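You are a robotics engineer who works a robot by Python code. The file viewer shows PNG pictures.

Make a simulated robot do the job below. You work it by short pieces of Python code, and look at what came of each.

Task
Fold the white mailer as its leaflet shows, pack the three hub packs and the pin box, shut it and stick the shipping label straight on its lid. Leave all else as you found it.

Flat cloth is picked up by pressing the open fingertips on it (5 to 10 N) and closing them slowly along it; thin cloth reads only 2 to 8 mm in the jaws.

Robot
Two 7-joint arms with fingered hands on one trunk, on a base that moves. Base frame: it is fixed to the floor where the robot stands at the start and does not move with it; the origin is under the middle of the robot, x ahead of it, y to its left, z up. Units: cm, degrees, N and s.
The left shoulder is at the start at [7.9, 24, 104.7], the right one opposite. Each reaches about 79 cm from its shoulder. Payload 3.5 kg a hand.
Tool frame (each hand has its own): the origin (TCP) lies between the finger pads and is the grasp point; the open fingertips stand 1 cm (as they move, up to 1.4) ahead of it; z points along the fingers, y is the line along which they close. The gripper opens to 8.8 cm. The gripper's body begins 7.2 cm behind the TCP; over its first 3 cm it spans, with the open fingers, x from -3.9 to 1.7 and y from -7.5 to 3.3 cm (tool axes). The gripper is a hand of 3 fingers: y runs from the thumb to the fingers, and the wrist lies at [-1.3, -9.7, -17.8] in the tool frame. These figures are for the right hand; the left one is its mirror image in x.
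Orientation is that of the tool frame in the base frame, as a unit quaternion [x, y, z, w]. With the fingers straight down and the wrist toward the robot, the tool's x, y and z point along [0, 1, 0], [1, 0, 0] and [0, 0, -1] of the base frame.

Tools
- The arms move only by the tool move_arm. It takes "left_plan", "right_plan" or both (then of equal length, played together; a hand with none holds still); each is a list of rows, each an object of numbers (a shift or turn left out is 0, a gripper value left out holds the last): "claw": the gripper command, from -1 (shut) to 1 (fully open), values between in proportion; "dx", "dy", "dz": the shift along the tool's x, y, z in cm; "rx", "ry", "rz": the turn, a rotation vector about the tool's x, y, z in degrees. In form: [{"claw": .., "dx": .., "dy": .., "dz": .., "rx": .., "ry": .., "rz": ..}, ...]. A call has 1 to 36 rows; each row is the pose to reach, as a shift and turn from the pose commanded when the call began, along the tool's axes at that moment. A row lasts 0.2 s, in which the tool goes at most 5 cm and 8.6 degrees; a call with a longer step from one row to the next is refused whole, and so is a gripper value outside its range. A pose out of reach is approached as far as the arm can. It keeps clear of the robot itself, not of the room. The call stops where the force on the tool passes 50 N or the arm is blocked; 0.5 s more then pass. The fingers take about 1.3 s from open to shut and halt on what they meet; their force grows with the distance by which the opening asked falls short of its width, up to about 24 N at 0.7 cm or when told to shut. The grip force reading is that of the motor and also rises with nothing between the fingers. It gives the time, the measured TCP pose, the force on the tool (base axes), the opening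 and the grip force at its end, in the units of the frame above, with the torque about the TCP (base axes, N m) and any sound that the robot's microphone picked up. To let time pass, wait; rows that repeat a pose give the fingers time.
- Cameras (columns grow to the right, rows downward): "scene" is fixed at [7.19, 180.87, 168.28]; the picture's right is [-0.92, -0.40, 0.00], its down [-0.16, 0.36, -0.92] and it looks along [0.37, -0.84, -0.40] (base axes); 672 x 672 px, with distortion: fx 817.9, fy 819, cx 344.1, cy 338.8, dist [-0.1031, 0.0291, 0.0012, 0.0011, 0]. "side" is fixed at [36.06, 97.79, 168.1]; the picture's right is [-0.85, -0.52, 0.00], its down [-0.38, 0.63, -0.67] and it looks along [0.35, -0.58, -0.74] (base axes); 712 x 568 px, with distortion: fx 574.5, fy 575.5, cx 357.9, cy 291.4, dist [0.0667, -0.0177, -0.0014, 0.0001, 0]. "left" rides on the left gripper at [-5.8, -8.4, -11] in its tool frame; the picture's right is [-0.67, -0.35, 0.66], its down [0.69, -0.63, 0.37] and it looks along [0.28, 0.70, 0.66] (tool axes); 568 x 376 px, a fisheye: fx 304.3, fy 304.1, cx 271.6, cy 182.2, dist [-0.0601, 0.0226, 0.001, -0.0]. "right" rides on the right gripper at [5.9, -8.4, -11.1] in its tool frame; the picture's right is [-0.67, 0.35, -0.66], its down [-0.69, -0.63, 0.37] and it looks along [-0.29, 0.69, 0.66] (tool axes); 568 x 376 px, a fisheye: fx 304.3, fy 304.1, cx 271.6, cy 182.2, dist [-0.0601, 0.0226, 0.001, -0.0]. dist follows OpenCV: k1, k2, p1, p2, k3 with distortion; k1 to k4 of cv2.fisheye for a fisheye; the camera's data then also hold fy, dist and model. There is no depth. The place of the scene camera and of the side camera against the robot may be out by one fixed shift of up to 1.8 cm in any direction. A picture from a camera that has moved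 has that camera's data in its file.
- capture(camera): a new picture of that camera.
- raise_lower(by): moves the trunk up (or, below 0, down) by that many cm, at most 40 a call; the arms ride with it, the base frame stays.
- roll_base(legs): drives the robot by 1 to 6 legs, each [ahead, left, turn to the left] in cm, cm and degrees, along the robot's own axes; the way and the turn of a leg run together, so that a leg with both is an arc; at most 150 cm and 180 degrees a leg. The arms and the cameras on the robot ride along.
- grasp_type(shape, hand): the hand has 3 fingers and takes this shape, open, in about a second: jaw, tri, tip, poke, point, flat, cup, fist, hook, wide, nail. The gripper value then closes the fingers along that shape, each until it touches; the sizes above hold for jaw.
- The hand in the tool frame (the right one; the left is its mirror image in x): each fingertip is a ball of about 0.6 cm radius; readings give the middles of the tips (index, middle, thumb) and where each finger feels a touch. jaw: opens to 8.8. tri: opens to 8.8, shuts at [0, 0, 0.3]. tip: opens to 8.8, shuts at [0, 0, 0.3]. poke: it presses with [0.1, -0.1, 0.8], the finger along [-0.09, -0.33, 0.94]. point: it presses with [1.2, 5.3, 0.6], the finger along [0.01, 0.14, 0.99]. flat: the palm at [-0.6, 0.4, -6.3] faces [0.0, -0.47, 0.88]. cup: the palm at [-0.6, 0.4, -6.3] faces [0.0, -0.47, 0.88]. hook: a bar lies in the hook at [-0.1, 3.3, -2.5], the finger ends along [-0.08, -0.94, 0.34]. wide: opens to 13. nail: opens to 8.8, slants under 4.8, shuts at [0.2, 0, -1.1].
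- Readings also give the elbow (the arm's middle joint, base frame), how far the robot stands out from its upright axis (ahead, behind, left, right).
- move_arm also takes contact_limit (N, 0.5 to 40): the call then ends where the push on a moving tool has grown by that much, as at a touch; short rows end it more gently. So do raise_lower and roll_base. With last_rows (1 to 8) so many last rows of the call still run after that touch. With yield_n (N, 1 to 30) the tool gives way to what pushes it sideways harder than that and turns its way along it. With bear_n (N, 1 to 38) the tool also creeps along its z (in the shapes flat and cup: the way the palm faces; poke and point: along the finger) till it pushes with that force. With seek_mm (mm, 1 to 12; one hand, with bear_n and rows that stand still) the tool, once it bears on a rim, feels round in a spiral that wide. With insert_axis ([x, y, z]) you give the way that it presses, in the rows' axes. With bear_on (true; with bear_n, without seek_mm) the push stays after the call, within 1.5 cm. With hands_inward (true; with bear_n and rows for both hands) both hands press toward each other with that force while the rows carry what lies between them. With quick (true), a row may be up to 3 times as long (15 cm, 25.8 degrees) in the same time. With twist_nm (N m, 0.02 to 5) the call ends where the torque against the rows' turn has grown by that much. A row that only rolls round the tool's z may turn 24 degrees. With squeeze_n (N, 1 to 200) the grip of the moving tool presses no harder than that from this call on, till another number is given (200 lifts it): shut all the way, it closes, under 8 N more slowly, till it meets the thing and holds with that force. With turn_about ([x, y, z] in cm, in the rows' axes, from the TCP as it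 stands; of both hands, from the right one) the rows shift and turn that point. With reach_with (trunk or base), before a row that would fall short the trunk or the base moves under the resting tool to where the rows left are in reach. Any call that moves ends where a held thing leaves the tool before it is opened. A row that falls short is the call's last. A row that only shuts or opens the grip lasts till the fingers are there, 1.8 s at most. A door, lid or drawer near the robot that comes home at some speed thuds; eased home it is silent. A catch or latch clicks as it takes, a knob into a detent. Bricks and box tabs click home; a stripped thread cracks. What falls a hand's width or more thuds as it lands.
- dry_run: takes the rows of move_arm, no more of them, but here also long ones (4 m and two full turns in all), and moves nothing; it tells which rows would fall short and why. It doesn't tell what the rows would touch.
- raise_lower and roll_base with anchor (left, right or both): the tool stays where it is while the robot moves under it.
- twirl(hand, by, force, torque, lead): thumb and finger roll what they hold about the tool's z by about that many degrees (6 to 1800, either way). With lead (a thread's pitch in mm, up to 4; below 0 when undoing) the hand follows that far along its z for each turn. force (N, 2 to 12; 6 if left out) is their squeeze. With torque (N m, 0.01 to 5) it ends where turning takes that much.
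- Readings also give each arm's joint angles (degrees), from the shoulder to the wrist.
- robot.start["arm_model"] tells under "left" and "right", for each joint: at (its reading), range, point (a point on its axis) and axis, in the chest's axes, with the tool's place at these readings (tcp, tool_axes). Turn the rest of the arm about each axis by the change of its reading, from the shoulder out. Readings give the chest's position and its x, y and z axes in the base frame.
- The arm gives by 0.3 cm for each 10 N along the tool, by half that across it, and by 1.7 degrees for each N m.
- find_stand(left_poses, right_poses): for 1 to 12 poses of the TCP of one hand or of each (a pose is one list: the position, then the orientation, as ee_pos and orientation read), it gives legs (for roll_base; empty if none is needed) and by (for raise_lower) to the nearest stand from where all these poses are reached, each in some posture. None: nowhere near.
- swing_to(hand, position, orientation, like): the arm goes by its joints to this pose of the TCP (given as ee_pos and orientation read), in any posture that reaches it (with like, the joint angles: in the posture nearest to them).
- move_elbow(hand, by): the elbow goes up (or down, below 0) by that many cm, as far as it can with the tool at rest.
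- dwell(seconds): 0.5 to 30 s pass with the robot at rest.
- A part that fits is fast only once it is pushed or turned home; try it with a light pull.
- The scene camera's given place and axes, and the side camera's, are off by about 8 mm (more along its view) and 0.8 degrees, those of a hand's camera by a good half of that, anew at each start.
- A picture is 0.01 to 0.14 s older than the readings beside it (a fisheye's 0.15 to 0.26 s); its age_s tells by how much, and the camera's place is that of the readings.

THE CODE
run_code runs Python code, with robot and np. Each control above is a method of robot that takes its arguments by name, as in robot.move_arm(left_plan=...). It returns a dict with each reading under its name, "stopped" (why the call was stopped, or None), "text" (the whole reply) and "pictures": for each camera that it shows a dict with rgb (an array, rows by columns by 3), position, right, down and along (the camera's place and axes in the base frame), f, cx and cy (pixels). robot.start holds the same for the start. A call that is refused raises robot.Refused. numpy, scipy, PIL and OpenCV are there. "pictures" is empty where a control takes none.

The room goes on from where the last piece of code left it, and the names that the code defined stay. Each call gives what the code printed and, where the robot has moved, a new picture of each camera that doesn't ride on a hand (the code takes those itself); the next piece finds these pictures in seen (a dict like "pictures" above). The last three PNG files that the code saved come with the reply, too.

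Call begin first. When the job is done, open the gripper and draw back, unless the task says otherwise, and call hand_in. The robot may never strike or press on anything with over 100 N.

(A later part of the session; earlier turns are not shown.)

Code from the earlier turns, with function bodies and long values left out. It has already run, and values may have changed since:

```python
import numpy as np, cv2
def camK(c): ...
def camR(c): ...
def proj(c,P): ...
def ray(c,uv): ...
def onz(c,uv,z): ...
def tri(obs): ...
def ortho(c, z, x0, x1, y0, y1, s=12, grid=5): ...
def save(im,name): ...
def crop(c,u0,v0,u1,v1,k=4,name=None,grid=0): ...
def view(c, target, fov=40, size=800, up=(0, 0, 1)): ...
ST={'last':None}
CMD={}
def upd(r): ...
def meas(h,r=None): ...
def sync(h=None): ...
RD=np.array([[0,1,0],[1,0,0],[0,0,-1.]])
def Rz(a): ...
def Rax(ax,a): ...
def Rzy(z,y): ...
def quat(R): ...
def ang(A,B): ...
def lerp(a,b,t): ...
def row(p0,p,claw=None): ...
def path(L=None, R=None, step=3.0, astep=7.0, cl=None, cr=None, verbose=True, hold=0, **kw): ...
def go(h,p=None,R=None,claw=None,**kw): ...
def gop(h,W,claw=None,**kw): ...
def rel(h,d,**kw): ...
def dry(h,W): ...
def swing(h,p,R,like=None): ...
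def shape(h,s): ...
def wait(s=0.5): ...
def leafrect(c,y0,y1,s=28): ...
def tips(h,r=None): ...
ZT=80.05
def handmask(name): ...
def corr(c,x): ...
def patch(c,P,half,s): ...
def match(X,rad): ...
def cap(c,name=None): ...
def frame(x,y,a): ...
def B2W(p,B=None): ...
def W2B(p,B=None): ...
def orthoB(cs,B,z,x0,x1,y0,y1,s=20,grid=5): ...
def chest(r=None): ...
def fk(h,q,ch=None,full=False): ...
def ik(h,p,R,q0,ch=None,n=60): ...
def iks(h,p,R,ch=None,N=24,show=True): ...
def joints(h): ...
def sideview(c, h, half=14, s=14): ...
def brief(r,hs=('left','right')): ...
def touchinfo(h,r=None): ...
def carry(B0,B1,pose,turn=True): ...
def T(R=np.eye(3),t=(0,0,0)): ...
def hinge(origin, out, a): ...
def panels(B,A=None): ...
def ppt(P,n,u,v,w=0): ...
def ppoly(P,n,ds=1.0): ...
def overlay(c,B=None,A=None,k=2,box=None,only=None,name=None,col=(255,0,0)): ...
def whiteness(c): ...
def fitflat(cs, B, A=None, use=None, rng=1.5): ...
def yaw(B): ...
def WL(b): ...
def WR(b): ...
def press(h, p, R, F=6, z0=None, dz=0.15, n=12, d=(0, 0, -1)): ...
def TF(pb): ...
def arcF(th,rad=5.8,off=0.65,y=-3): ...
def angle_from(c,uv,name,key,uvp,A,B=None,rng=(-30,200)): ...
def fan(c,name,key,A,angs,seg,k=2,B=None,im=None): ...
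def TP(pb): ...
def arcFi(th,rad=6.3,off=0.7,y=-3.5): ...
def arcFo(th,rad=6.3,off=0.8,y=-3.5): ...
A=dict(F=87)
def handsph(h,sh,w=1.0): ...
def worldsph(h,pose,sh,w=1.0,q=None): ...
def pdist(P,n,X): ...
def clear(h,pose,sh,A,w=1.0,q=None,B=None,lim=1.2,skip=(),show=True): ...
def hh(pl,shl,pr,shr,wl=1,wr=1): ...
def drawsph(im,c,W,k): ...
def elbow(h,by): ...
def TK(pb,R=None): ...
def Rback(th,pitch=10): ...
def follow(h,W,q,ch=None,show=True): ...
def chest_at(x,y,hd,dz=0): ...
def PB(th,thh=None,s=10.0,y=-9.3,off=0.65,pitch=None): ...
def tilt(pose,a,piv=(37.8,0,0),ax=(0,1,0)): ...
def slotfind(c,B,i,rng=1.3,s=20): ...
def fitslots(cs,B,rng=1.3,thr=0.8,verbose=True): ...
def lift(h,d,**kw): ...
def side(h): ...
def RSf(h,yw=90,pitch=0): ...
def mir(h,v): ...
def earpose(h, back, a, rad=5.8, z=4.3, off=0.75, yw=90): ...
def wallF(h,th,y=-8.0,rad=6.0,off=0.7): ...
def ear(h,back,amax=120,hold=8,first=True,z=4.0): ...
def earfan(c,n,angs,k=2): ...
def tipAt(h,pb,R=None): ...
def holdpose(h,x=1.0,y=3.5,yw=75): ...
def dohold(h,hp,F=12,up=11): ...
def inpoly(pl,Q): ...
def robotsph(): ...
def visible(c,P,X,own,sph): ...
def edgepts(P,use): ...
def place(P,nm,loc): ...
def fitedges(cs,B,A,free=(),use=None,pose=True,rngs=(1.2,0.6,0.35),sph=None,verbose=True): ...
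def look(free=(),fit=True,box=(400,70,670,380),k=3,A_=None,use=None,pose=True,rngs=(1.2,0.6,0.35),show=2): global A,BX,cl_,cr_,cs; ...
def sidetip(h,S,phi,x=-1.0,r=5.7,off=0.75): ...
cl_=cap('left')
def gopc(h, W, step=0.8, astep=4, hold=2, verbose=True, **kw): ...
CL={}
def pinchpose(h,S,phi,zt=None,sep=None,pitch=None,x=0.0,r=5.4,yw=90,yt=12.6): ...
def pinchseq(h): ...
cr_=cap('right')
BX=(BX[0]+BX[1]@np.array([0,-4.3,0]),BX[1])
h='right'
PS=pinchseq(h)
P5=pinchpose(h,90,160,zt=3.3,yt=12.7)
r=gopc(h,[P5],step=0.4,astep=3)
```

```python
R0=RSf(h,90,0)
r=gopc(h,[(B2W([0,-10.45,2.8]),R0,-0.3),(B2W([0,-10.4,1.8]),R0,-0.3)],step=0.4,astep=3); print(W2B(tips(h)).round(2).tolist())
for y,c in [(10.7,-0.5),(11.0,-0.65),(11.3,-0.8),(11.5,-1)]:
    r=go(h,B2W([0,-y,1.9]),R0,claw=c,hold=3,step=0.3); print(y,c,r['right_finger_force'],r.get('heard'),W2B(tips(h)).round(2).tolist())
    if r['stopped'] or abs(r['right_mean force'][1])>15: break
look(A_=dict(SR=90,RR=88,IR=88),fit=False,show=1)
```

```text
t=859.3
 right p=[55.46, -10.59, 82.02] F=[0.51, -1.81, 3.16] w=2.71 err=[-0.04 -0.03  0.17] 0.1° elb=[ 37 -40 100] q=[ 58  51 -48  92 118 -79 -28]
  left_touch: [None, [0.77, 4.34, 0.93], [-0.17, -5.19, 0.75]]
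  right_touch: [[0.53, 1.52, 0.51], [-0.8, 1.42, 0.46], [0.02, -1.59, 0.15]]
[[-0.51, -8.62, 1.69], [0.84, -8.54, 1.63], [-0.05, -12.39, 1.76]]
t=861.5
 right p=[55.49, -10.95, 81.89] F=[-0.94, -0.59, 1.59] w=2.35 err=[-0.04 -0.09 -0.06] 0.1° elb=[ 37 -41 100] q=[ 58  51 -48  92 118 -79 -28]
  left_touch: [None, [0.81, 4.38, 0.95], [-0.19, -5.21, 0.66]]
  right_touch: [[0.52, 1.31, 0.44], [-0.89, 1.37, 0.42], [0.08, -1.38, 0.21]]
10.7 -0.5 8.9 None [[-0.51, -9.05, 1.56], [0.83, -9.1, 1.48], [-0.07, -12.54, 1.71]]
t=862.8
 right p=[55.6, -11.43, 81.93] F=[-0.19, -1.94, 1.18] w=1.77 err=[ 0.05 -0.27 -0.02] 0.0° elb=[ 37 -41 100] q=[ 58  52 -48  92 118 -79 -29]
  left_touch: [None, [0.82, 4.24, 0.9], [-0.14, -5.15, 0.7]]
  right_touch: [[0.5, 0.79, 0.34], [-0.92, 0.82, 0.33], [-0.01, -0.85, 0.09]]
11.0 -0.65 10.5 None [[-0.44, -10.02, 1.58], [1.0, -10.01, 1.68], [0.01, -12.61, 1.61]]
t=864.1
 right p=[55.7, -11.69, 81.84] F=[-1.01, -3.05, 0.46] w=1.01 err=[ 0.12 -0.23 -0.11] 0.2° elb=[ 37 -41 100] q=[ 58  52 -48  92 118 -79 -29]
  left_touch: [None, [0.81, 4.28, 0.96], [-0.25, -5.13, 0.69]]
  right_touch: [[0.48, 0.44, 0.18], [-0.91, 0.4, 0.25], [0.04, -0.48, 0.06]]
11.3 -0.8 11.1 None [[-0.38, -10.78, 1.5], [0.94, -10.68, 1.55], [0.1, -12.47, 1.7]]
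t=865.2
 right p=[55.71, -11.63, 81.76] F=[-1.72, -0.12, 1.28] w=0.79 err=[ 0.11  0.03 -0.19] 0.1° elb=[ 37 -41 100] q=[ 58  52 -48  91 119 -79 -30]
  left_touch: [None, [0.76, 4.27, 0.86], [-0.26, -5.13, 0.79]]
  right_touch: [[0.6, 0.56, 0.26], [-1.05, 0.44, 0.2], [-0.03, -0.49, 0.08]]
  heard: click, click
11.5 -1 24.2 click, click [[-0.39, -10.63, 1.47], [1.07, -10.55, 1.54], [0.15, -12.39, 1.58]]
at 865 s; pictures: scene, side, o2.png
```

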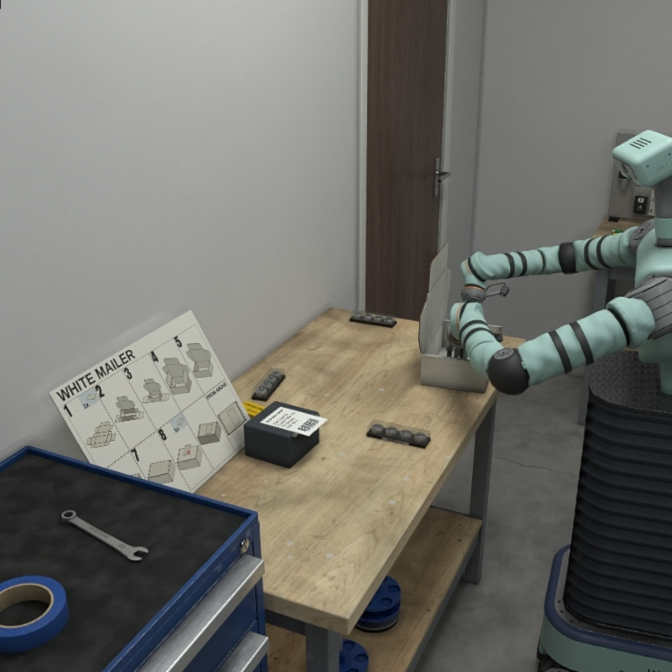

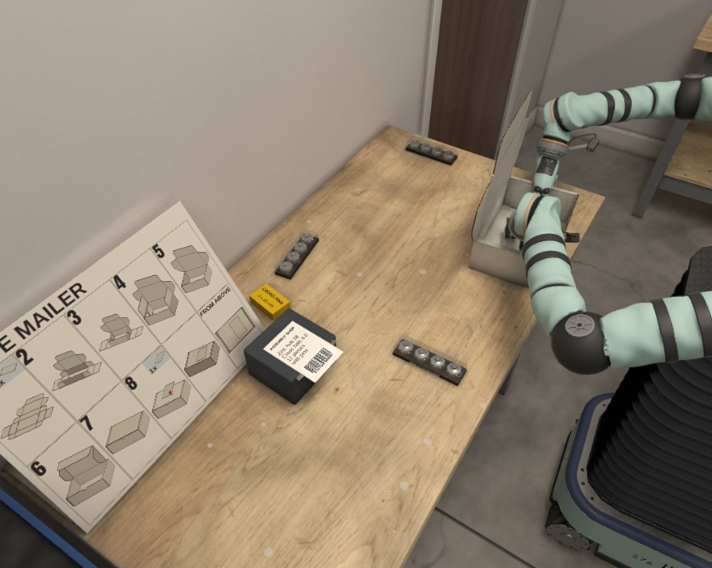

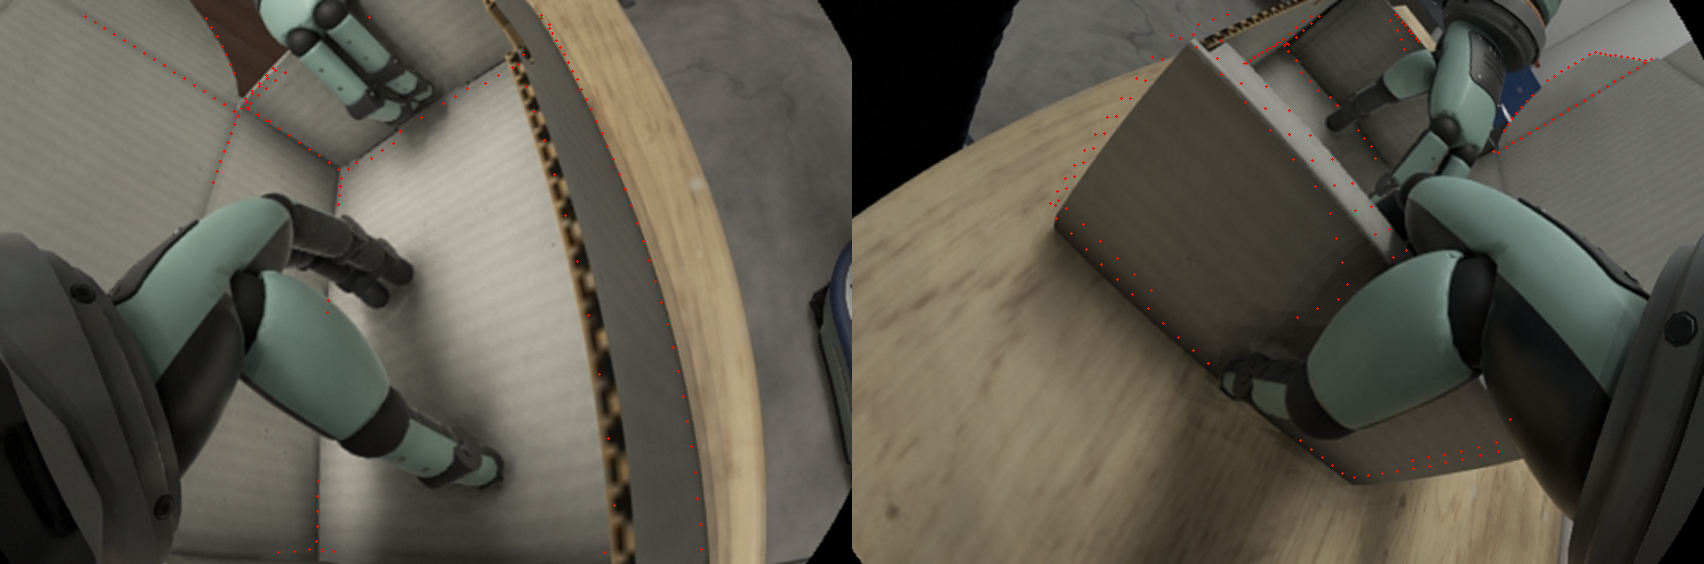

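```python
r=go(h,claw=-0.4,hold=4); print(r.get('heard')); CL[h]=-0.4
lift(h,[0,0,10],step=2)
gop(h,[(B2W([-3,-17,16]),RSf(h,70,0))],verbose=False)
lift('left',[0,0,3],step=1.5); lift('left',[0,0,9],step=3)
gop('left',[(B2W([-3,17,16]),RSf('left',70,0))],verbose=False)
wait(0.5); sync()
look(A_=dict(SR=90,RR=90,IR=90,SL=90,RL=90,IL=90,F=90,K=90),free=('SR','SL','F','K','D'),pose=True)
print(joints('left'),joints('right'))
```

```text
t=867.2
 right p=[55.71, -11.65, 81.71] F=[0.13, 0.09, 0.27] w=2.51 err=[ 0.11  0.01 -0.24] 0.1° elb=[ 37 -41 100] q=[ 58  52 -48  92 119 -79 -30]
  left_touch: [None, [0.77, 4.29, 0.94], [-0.22, -5.16, 0.73]]
  heard: click, click
click, click
edges [54.73 -0.2 ] 5.6 {'SR': np.float64(86.5), 'SL': np.float64(90.5), 'F': np.float64(91.4), 'K': np.float64(92.2), 'D': np.float64(-1.0)} n [280, 394, 331] res 0.08
[ 69.5  70.2 -46.5 115.4 117.3 -74.1   9.8] [ 62.1  75.3 -41.  112.1 124.4 -75.5  -2.8]
at 874 s; pictures: scene, side, o2.png, o.png
```

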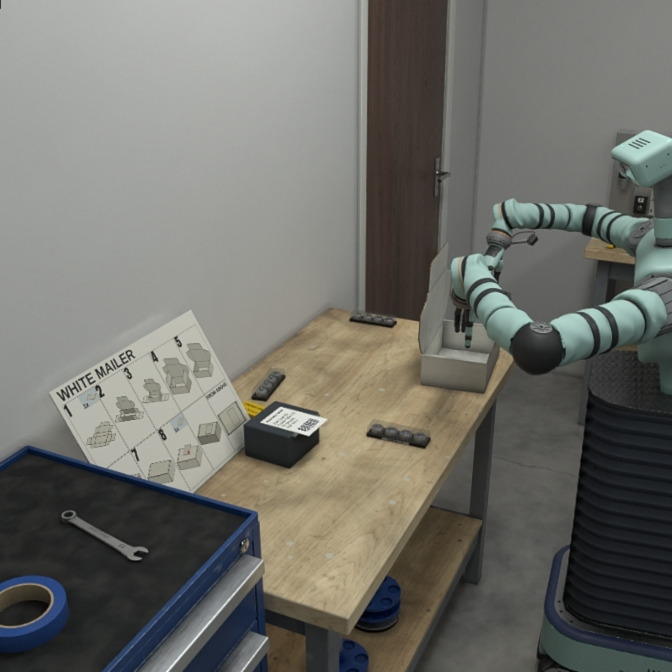

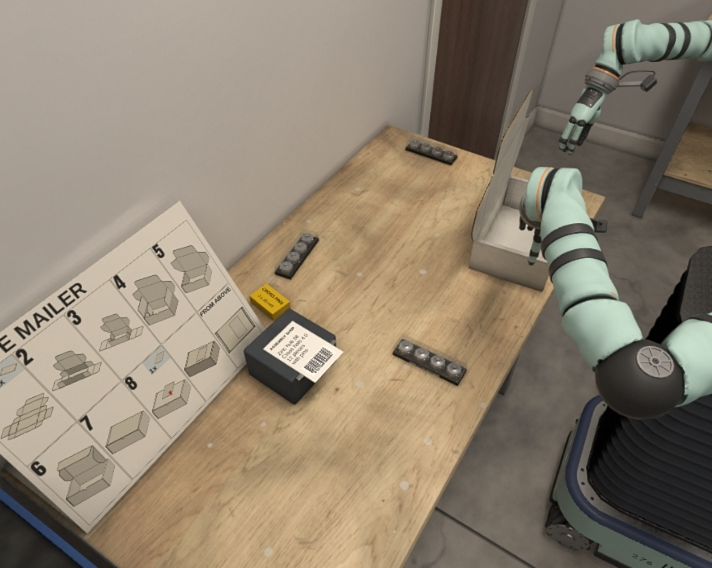

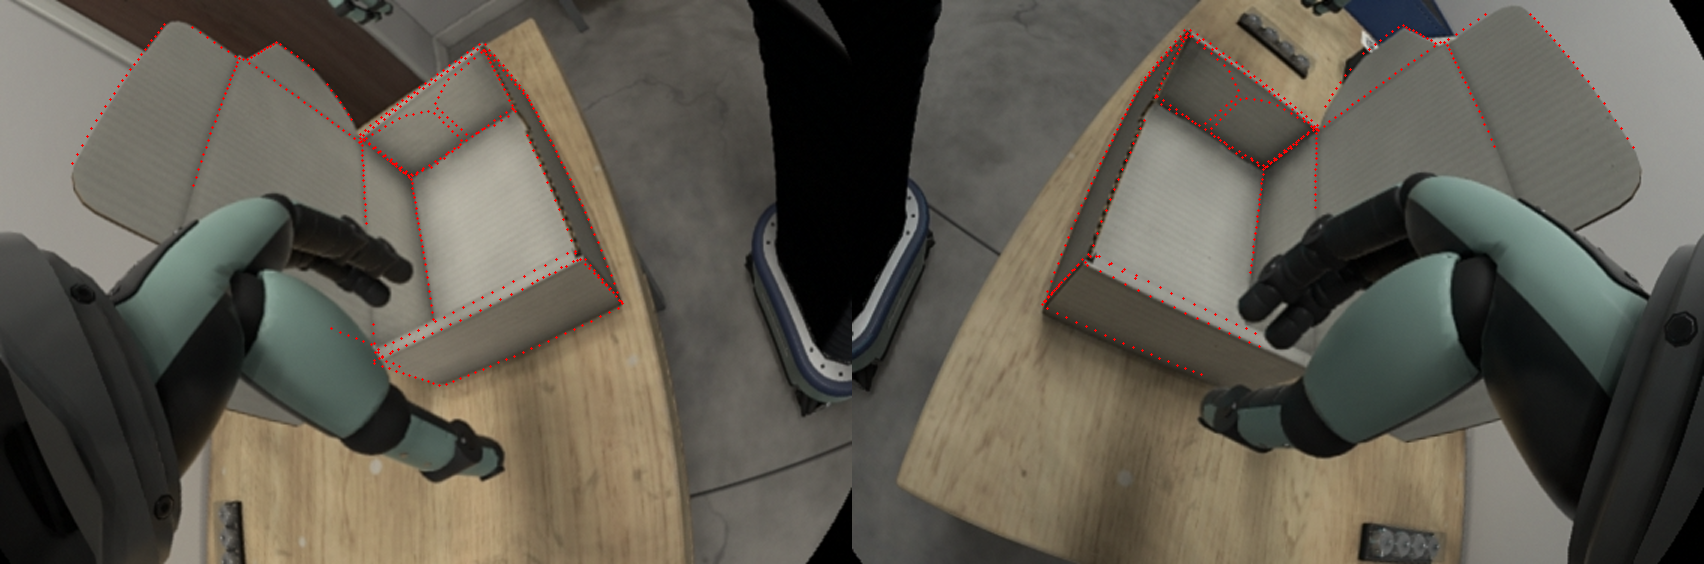

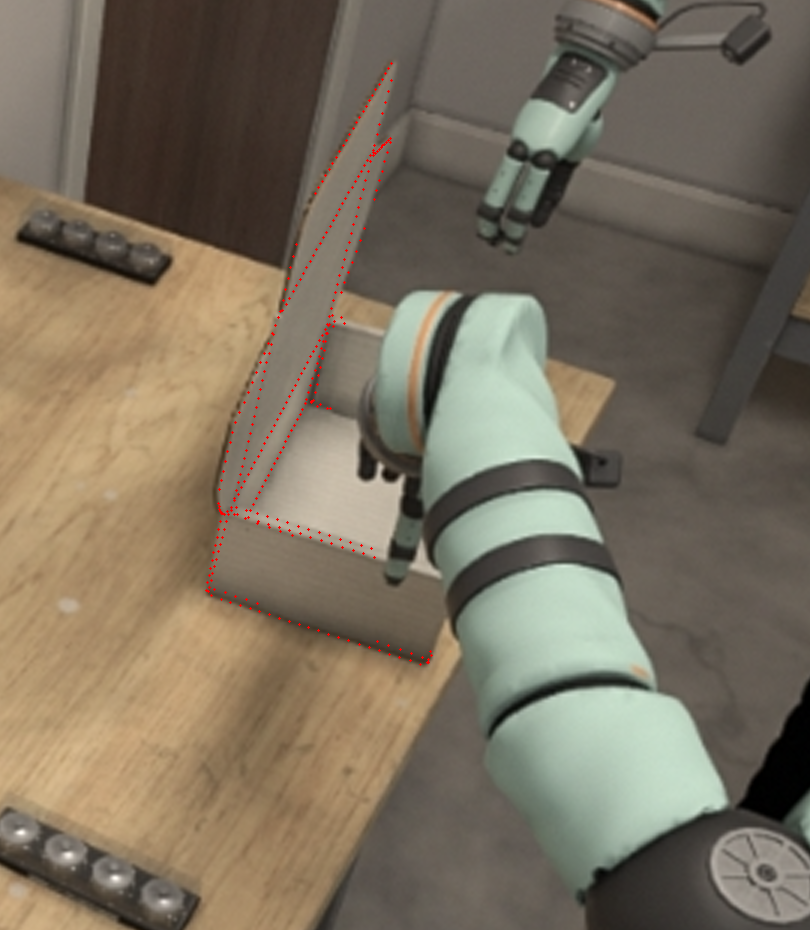

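```python
look(free=('SR','SL','RR','RL','IR','IL','F','K','D'),pose=True,show=0)
a=view(cl_,B2W([0,-11,2.5]),38,900); b=view(cr_,B2W([0,11,2.5]),38,900)
for v,sg in((a,-1),(b,1)):
    for x in (-7.4,-5.66,-2.5,2.5,5.66,7.4):
        q=proj(v,B2W([x,sg*11.0,0.27])); cv2.circle(v['rgb'],(int(q[0]),int(q[1])),2,(255,0,0),-1)
save(np.hstack([a['rgb'],b['rgb']]),'a.png')
```

```text
edges [54.73 -0.2 ] 5.57 {'SR': np.float64(86.5), 'SL': np.float64(89.8), 'RR': np.float64(61.2), 'RL': np.float64(105.5), 'IR': np.float64(113.7), 'IL': np.float64(72.1), 'F': np.float64(91.4), 'K': np.float64(92.1), 'D': np.float64(-0.9)} n [275, 379, 322] res 0.08
at 874 s; pictures: a.png
```

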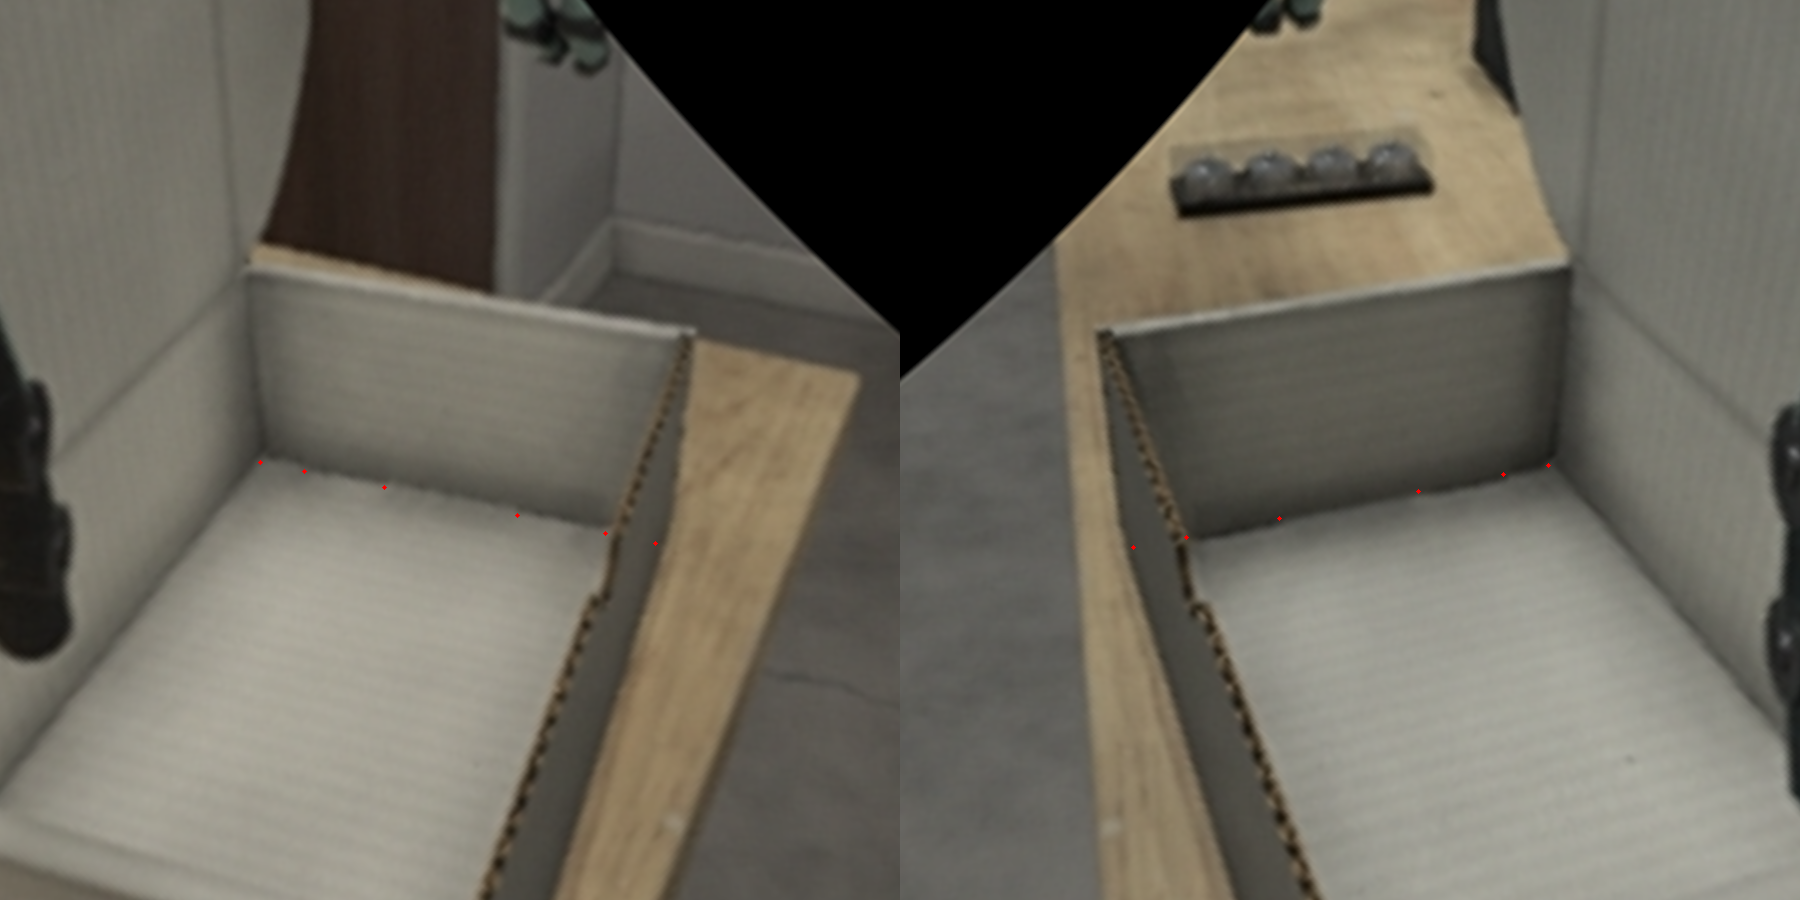

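```python
A.update(SR=88.5,RR=90,IR=90,SL=90,RL=90,IL=90,F=91,K=91.5,D=-0.3)
h='left'
V1=[]
for p,yw in [((53,30,95),-65),((54,41,93),-85),((56,47,92),-85),((51,38,93),-40)]:
    go(h,p,Rz(yw)@RD,claw=1,hold=2); V1.append(cap('left'))
print(joints(h))
save(np.vstack([np.hstack([V1[0]['rgb'],V1[1]['rgb']]),np.hstack([V1[2]['rgb'],V1[3]['rgb']])]),'a.png')
save(np.hstack([ortho(c,ZT+0.4,47,68,31,46,30,2) for c in V1]),'b.png')
```

```text
t=876.4
 left p=[52.98, 29.9, 94.95] F=[0.02, 0.12, -0.07] w=8.24 err=[-0.02 -0.1  -0.05] 0.2° elb=[ 23  51 110] q=[ 59  78 -40 100 132 -78 -17]
t=877.9
 left p=[54.08, 40.92, 92.91] F=[0.33, 0.76, 0.19] w=8.24 err=[ 0.08 -0.08 -0.09] 0.3° elb=[ 26  50 109] q=[  60   73  -39   70  153 -108  -46]
t=879.0
 left p=[56.18, 46.78, 92.08] F=[0.46, 0.94, -0.48] w=8.24 err=[ 0.18 -0.22  0.08] 0.2° elb=[ 29  47 109] q=[  68   67  -41   45  155 -122  -53]
t=881.0
 left p=[50.96, 37.81, 92.9] F=[-0.57, -0.38, 0.01] w=8.24 err=[-0.04 -0.19 -0.1 ] 0.2° elb=[ 16  53 114] q=[ 44  93 -36 106 123 -58  -8]
[ 44.   93.  -35.7 105.5 123.2 -58.3  -8.4]
at 881 s; pictures: scene, side, a.png, b.png
```

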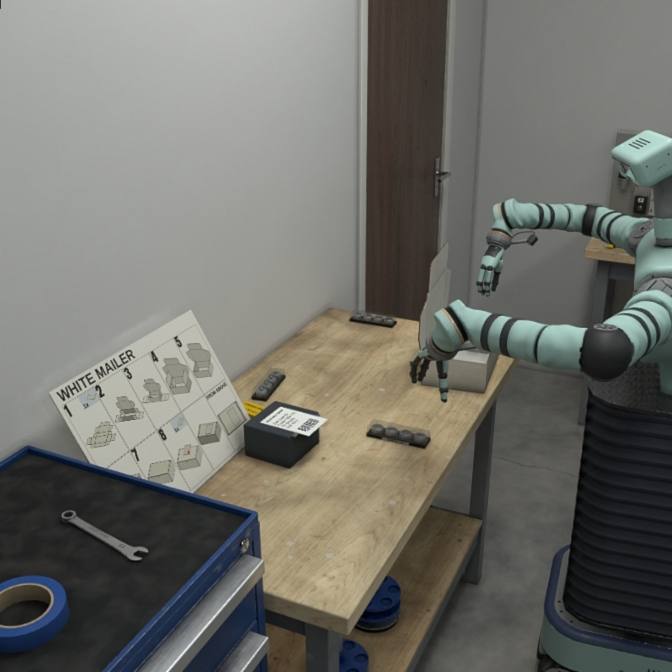

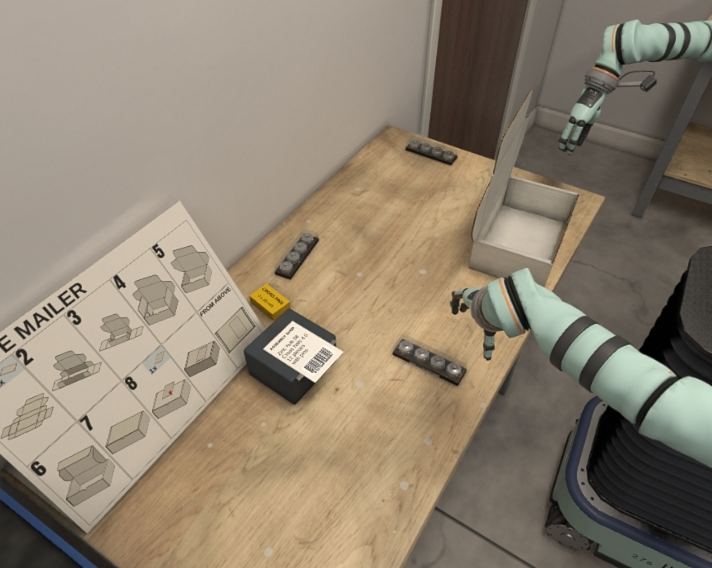

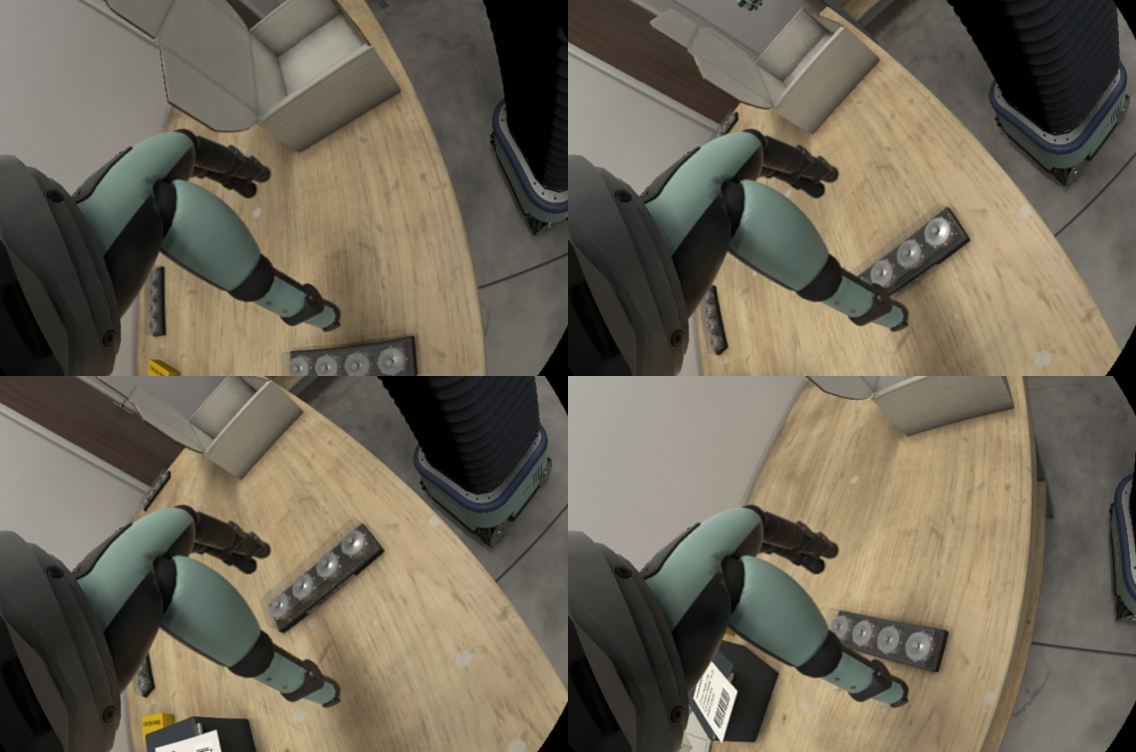

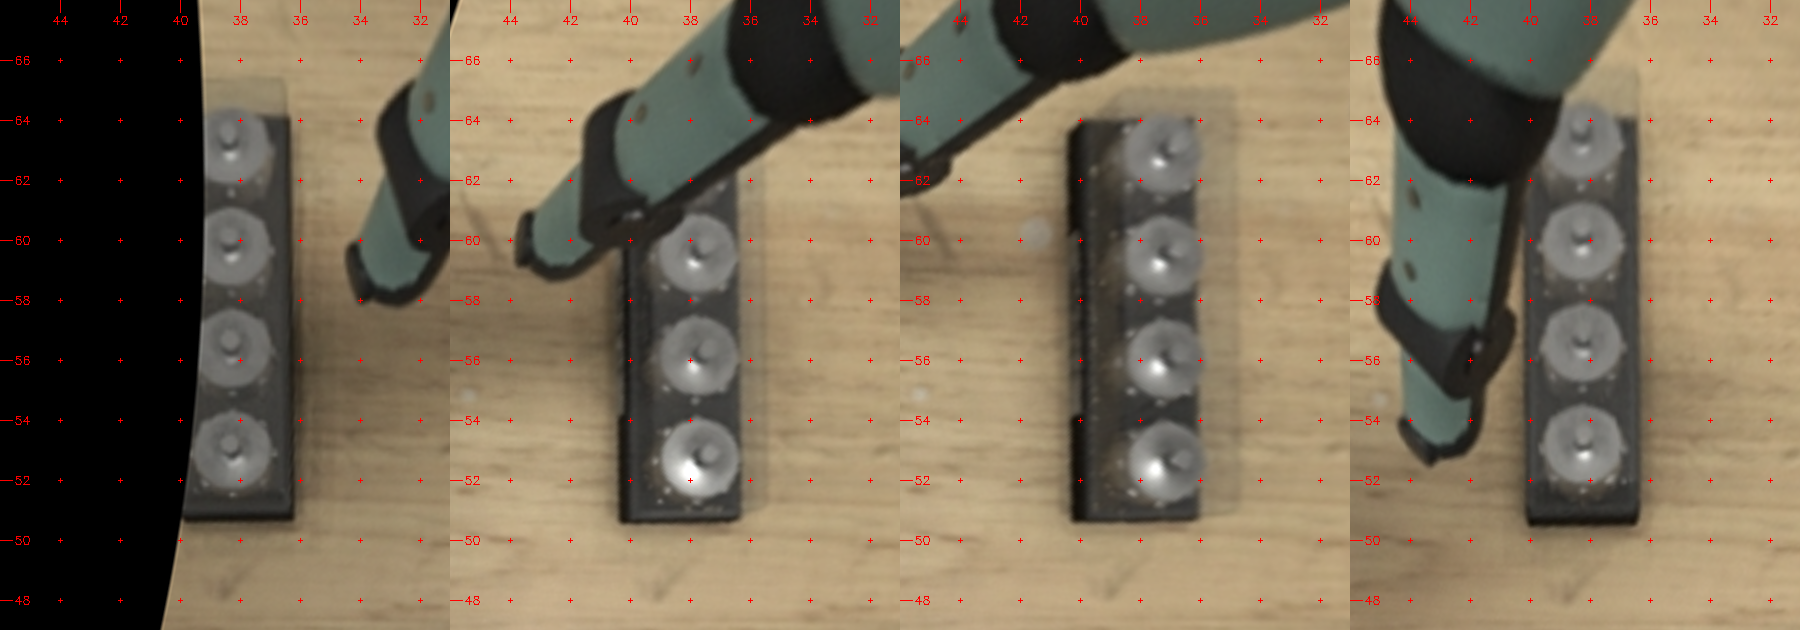

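```python
h='left'
pk=np.array([57.25,38.28,ZT+1.65]); Rk=Rz(-90)@RD
W=[(pk+[0,0,8],Rk),(pk,Rk),(pk+[0,0,14],Rk),(B2W([-2,18,15.5]),RSf(h,45)),(B2W([1,2.3,14]),RSf(h,0)),(B2W([2.2,2.3,1.95]),RSf(h,0))]
q=joints(h)
for p,R in W:
    q,e,pts=ik(h,p,R,q); print(p.round(1),q.round(0),round(e,2),pts[3].round(0),clear(h,(p,R),'jaw',A,0.6,q,show=False),hh((p,R),'jaw',meas('right'),'jaw',0.6,0.3))
dry(h,W);
```

```text
[57.2 38.3 89.7] [  61.   57.  -26.   59.  143. -122.  -42.] 0.0 [ 30.  45. 104.] {} (46.3, 'm1', 'm1')
[57.2 38.3 81.7] [  55.   48.  -18.   52.  129. -120.  -51.] 0.0 [30. 43. 99.] {'table:i2': 0.9, 'table:m2': 0.8, 'table:t2': 0.9} (47.9, 'm1', 'm1')
[57.2 38.3 95.7] [  67.   61.  -29.   60.  151. -127.  -36.] 0.0 [ 31.  46. 107.] {} (45.9, 'm1', 'm1')
[51.  17.5 95.5] [ 64.  68. -42. 122.  96. -79.  45.] 0.0 [ 28.  48. 108.] {} (27.2, 'i1', 'm1')
[55.5  2.2 94. ] [  99.   37.  -78.  106.   88. -104.  126.] 0.0 [ 40.  31. 114.] {'D:m1': 0.7, 'D:m2': 0.7} (9.4, 'cam', 'i1')
[56.7  2.3 82. ] [  78.   29.  -73.   97.   66. -102.  119.] 0.0 [ 39.  30. 102.] {'B:i2': 0.9, 'B:m2': 0.8, 'B:t2': 0.9, 'K:m1': -0.2, 'K:m2': -0.2, 'D:m1': 1.1, 'table:i2': 1.2, 'table:m2': 1.1} (9.3, 'cam', 'i2')
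every row is in reach
left fingertips at the last pose, as now bent (base frame): [[61.8, 2.0, 81.7], [61.7, 3.4, 81.6], [51.8, 1.5, 81.8]]
at 881 s; pictures: scene, side
```

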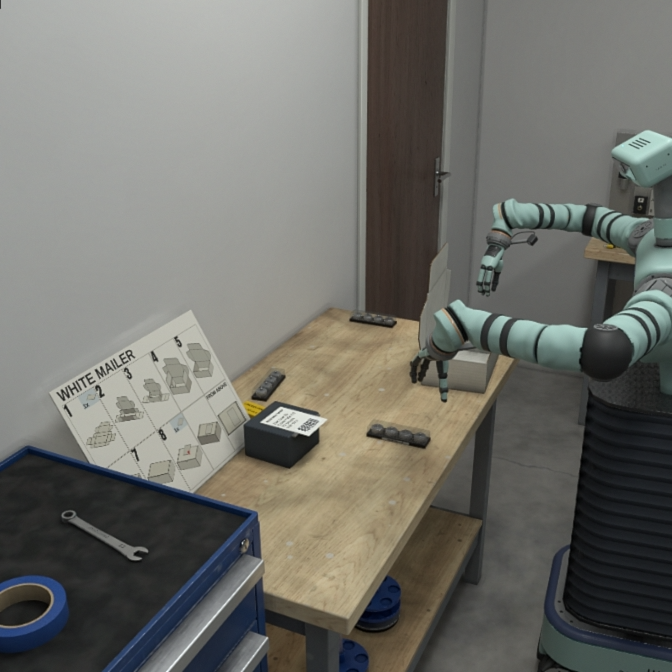

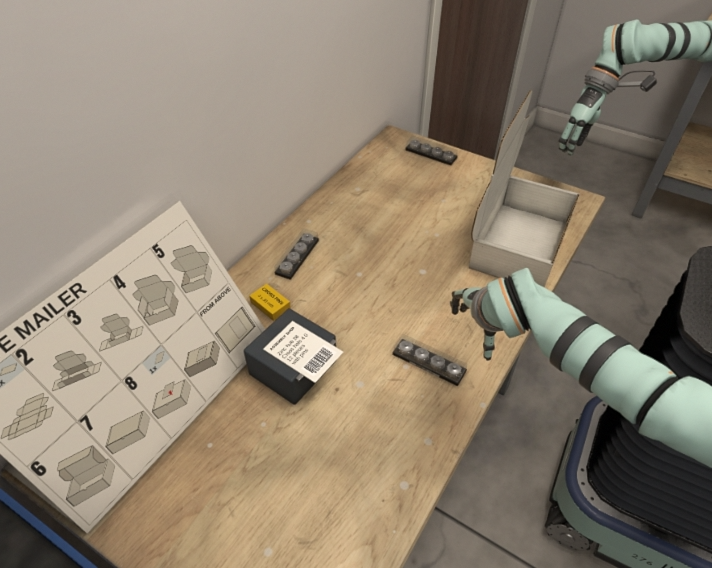

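```python
go('right',B2W([-4,-27,16]),RSf('right',70,0),verbose=False)
go(h,pk+[0,0,8],Rk,claw=0.45,hold=1,verbose=False); go(h,pk+[0,0,3],Rk,hold=2)
c=cap('left'); 
go(h,pk,Rk,step=1,contact_limit=5,hold=1)
r=go(h,claw=-1,hold=5,squeeze_n=16); print(r['left_finger_force'])
r=go(h,pk+[0,0,4],Rk,step=1,hold=4)
c2=cap('left'); save(np.hstack([c['rgb'],c2['rgb']]),'a.png')
```

```text
t=886.0
 left p=[57.41, 38.01, 84.65] F=[0.3, 0.15, -0.94] w=6.35 err=[ 0.16 -0.27 -0.05] 0.1° elb=[ 30  45 104] q=[  61   59  -40   57  144 -108  -55]
t=887.6
 left p=[57.37, 37.91, 81.57] F=[-0.4, 0.2, 0.2] w=6.35 err=[ 0.12 -0.37 -0.13] 0.1° elb=[ 30  45 102] q=[  59   56  -40   54  141 -106  -59]
t=890.7
 left p=[57.39, 37.93, 81.59] F=[-0.07, 0.13, 0.53] w=2.65 err=[ 0.14 -0.35 -0.11] 0.3° elb=[ 30  45 102] q=[  59   56  -40   54  141 -106  -59]
  left_touch: [[-0.56, 1.18, 0.42], [0.92, 1.35, 0.39], [-0.05, -2.24, 0.22]]
16.5
t=892.6
 left p=[57.39, 38.09, 85.56] F=[-0.19, -0.08, -1.05] w=2.65 err=[ 0.14 -0.19 -0.14] 0.1° elb=[ 30  45 104] q=[  61   60  -39   58  144 -109  -54]
  left_touch: [[-0.49, 1.31, 0.35], [0.87, 1.3, 0.39], [0.06, -2.27, 0.37]]
at 893 s; pictures: scene, side, a.png
```

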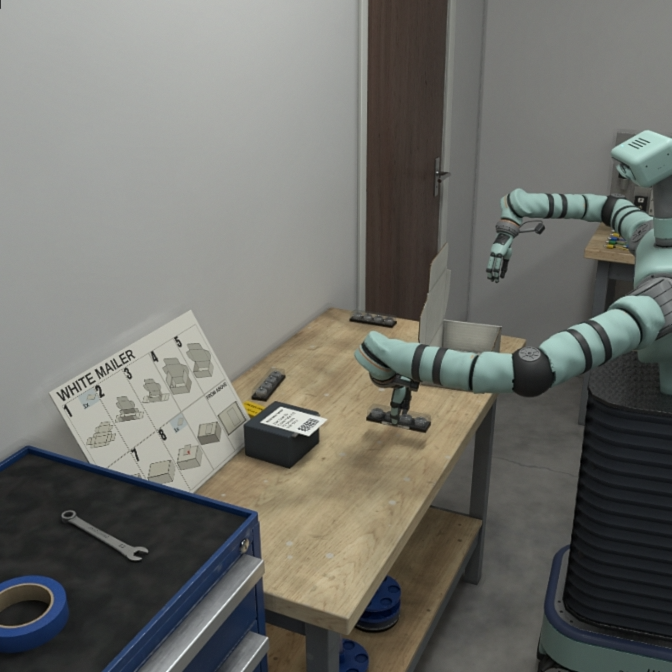

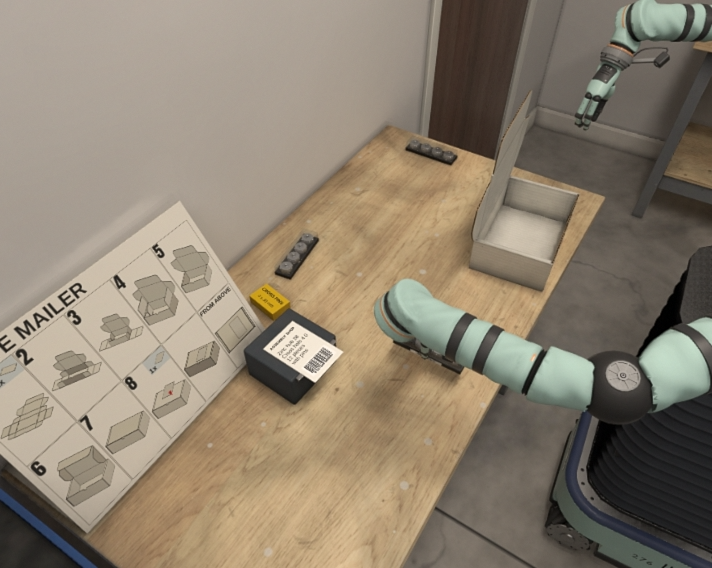

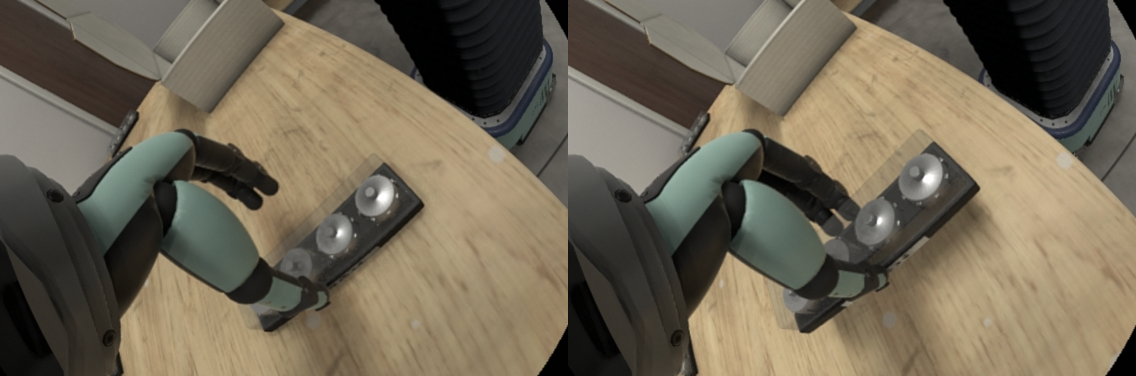

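```python
gop(h,[(np.array([56,37,ZT+14]),Rk),(B2W([-1.5,20,14]),RSf(h,50)),(B2W([0.5,2.4,13]),RSf(h,0))],step=2.0,astep=5,hold=2)
c=cap('left')
go(h,B2W([1.5,2.4,4]),RSf(h,0),step=1.5,hold=3,contact_limit=4)
look(fit=False,show=1); print(W2B(tips(h)).round(2).tolist())
```

```text
t=898.3
 left p=[54.98, 1.87, 93.16] F=[0.08, -0.27, -1.25] w=2.6 err=[-0.01 -0.37  0.11] 0.2° elb=[ 40  31 111] q=[  91   34  -70  107   86 -113  127]
  left_touch: [[-0.5, 1.3, 0.47], [0.95, 1.34, 0.46], [0.0, -2.35, 0.2]]
t=903.4
 left p=[56.25, 2.21, 84.23] F=[0.0, -0.04, -1.44] w=2.6 err=[ 0.26 -0.12  0.18] 0.4° elb=[ 39  30 105] q=[  82   31  -75  101   70 -103  122]
  left_touch: [[-0.52, 1.28, 0.43], [0.82, 1.33, 0.47], [0.0, -2.32, 0.15]]
[[3.29, 1.76, 3.75], [3.48, 3.11, 3.84], [-0.94, 2.26, 3.98]]
at 903 s; pictures: scene, side, o2.png
```

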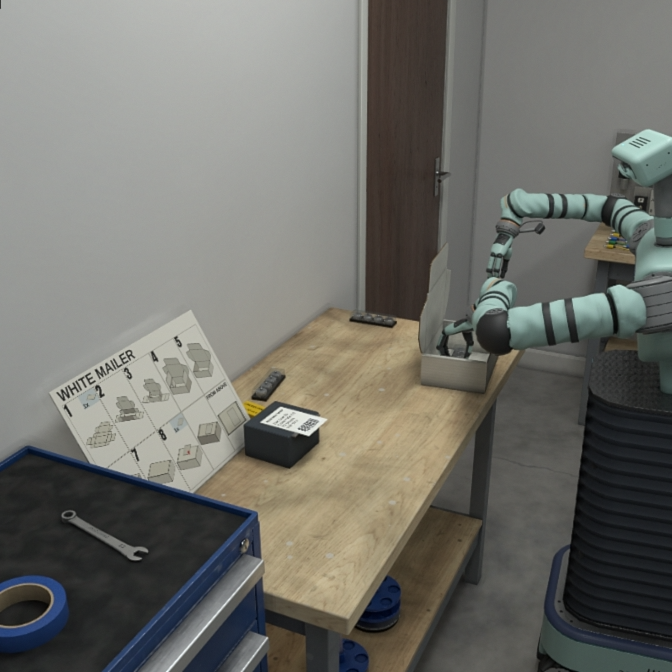

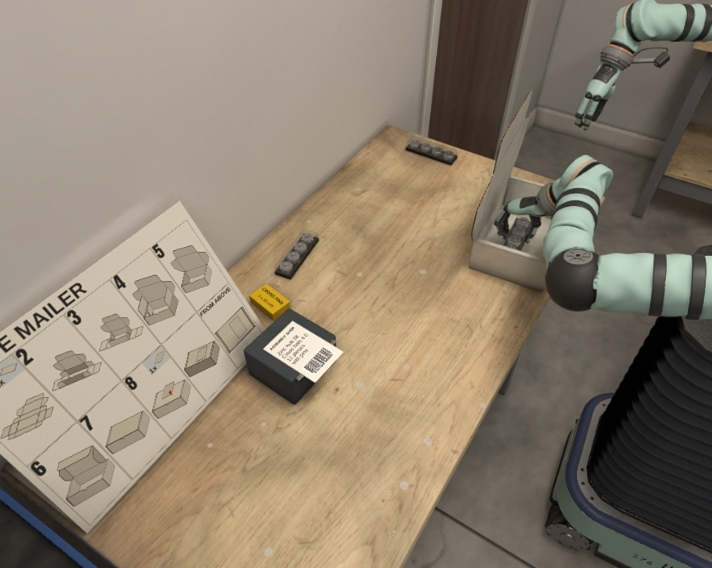

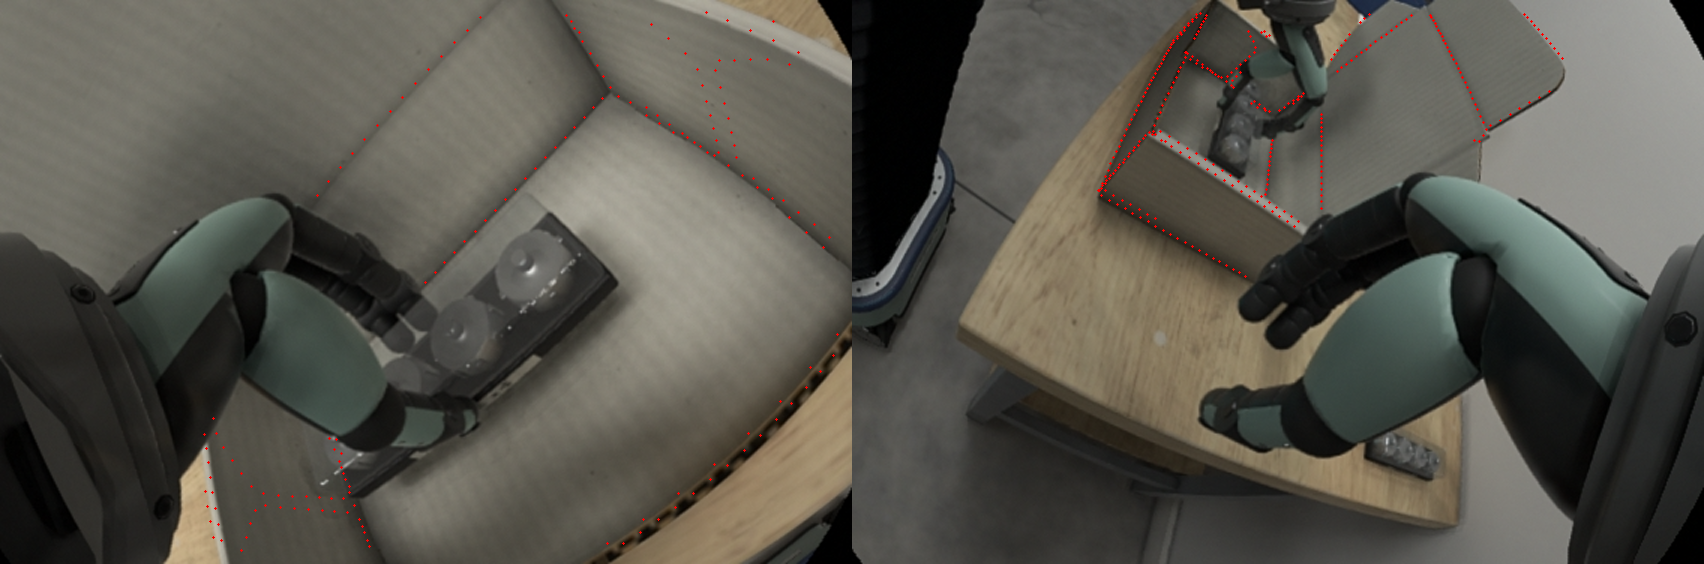

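```python
R0=RSf(h,0)
r=go(h,B2W([1.5,2.4,1.5]),R0,step=0.4,contact_limit=2.5); print(W2B(meas(h)[0]))
r=go(h,claw=0.15,hold=5,squeeze_n=200); print(r.get('heard'))
lift(h,[0,0,3.5],step=1.2)
go(h,B2W([-1.0,2.4,5.6]),R0,verbose=False); go(h,B2W([-2.7,2.4,5.6]),R0,claw=-1,hold=3,squeeze_n=5,verbose=False)
c=cap('left')
go(h,B2W([-2.7,2.4,2.2]),R0,step=1,contact_limit=3)
r=go(h,B2W([1.9,2.4,2.2]),R0,step=0.5,contact_limit=4,hold=2); print(W2B(meas(h)[0]))
go(h,B2W([0,2.4,2.4]),R0,verbose=False); go(h,B2W([-1,2.4,11]),R0,hold=2)
look(free=(),show=1)
save(np.hstack([orthoB([c],BX,0.6,-9,9,-12,12,30,2),orthoB([cl_],BX,0.6,-9,9,-12,12,30,2)]),'a.png')
```

```text
STOPPED: stopped in row 7 (left hand): the force on the tool changed by as much as was asked; the commanded pose now lies on the row's line, as far along as the tool got
t=905.4 STOP=stopped in row 7 (left hand): the force on the tool changed by as much as was asked; the commanded pose now lies on the row's line, as far along as the tool got
 left p=[56.14, 1.99, 81.97] F=[0.6, 0.1, 0.6] w=2.63 err=[0. 0. 0.] 0.0° elb=[ 39  30 104] q=[  79   30  -76   99   67 -101  122]
  left_touch: [[-0.43, 1.29, 0.21], [0.86, 1.31, 0.36], [-0.13, -2.32, 0.29]]
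[1.6176991  2.04370818 1.92      ]
t=907.6
 left p=[56.13, 1.99, 81.97] F=[0.01, 0.04, 0.06] w=5.18 err=[-0.01  0.    0.  ] 0.1° elb=[ 39  30 104] q=[  79   30  -76   99   67 -101  122]
None
t=912.3
 left p=[51.72, 1.95, 82.14] F=[-1.1, -0.5, 0.5] w=0.0 err=[-0.09  0.02 -0.11] 0.3° elb=[ 39  31 103] q=[  78   31  -78  109   69 -109  132]
  left_touch: [None, [0.93, 2.27, -0.84], None]
t=914.9
 left p=[56.29, 2.71, 82.26] F=[-0.6, -0.3, 1.2] w=0.0 err=[-0.1   0.34  0.01] 0.3° elb=[ 39  31 104] q=[  79   30  -75  100   67 -101  121]
  left_touch: [None, [0.76, 2.1, -0.61], None]
[1.83690489 2.7457401  2.21      ]
t=916.6
 left p=[53.32, 2.16, 91.07] F=[-0.17, -0.29, 0.28] w=0.0 err=[-0.18  0.07  0.02] 0.4° elb=[ 40  31 109] q=[  88   35  -72  110   84 -114  131]
edges [55.18 -0.11] 4.33 {} n [306, 253, 326] res 0.11
at 917 s; pictures: scene, side, o2.png, a.png
```

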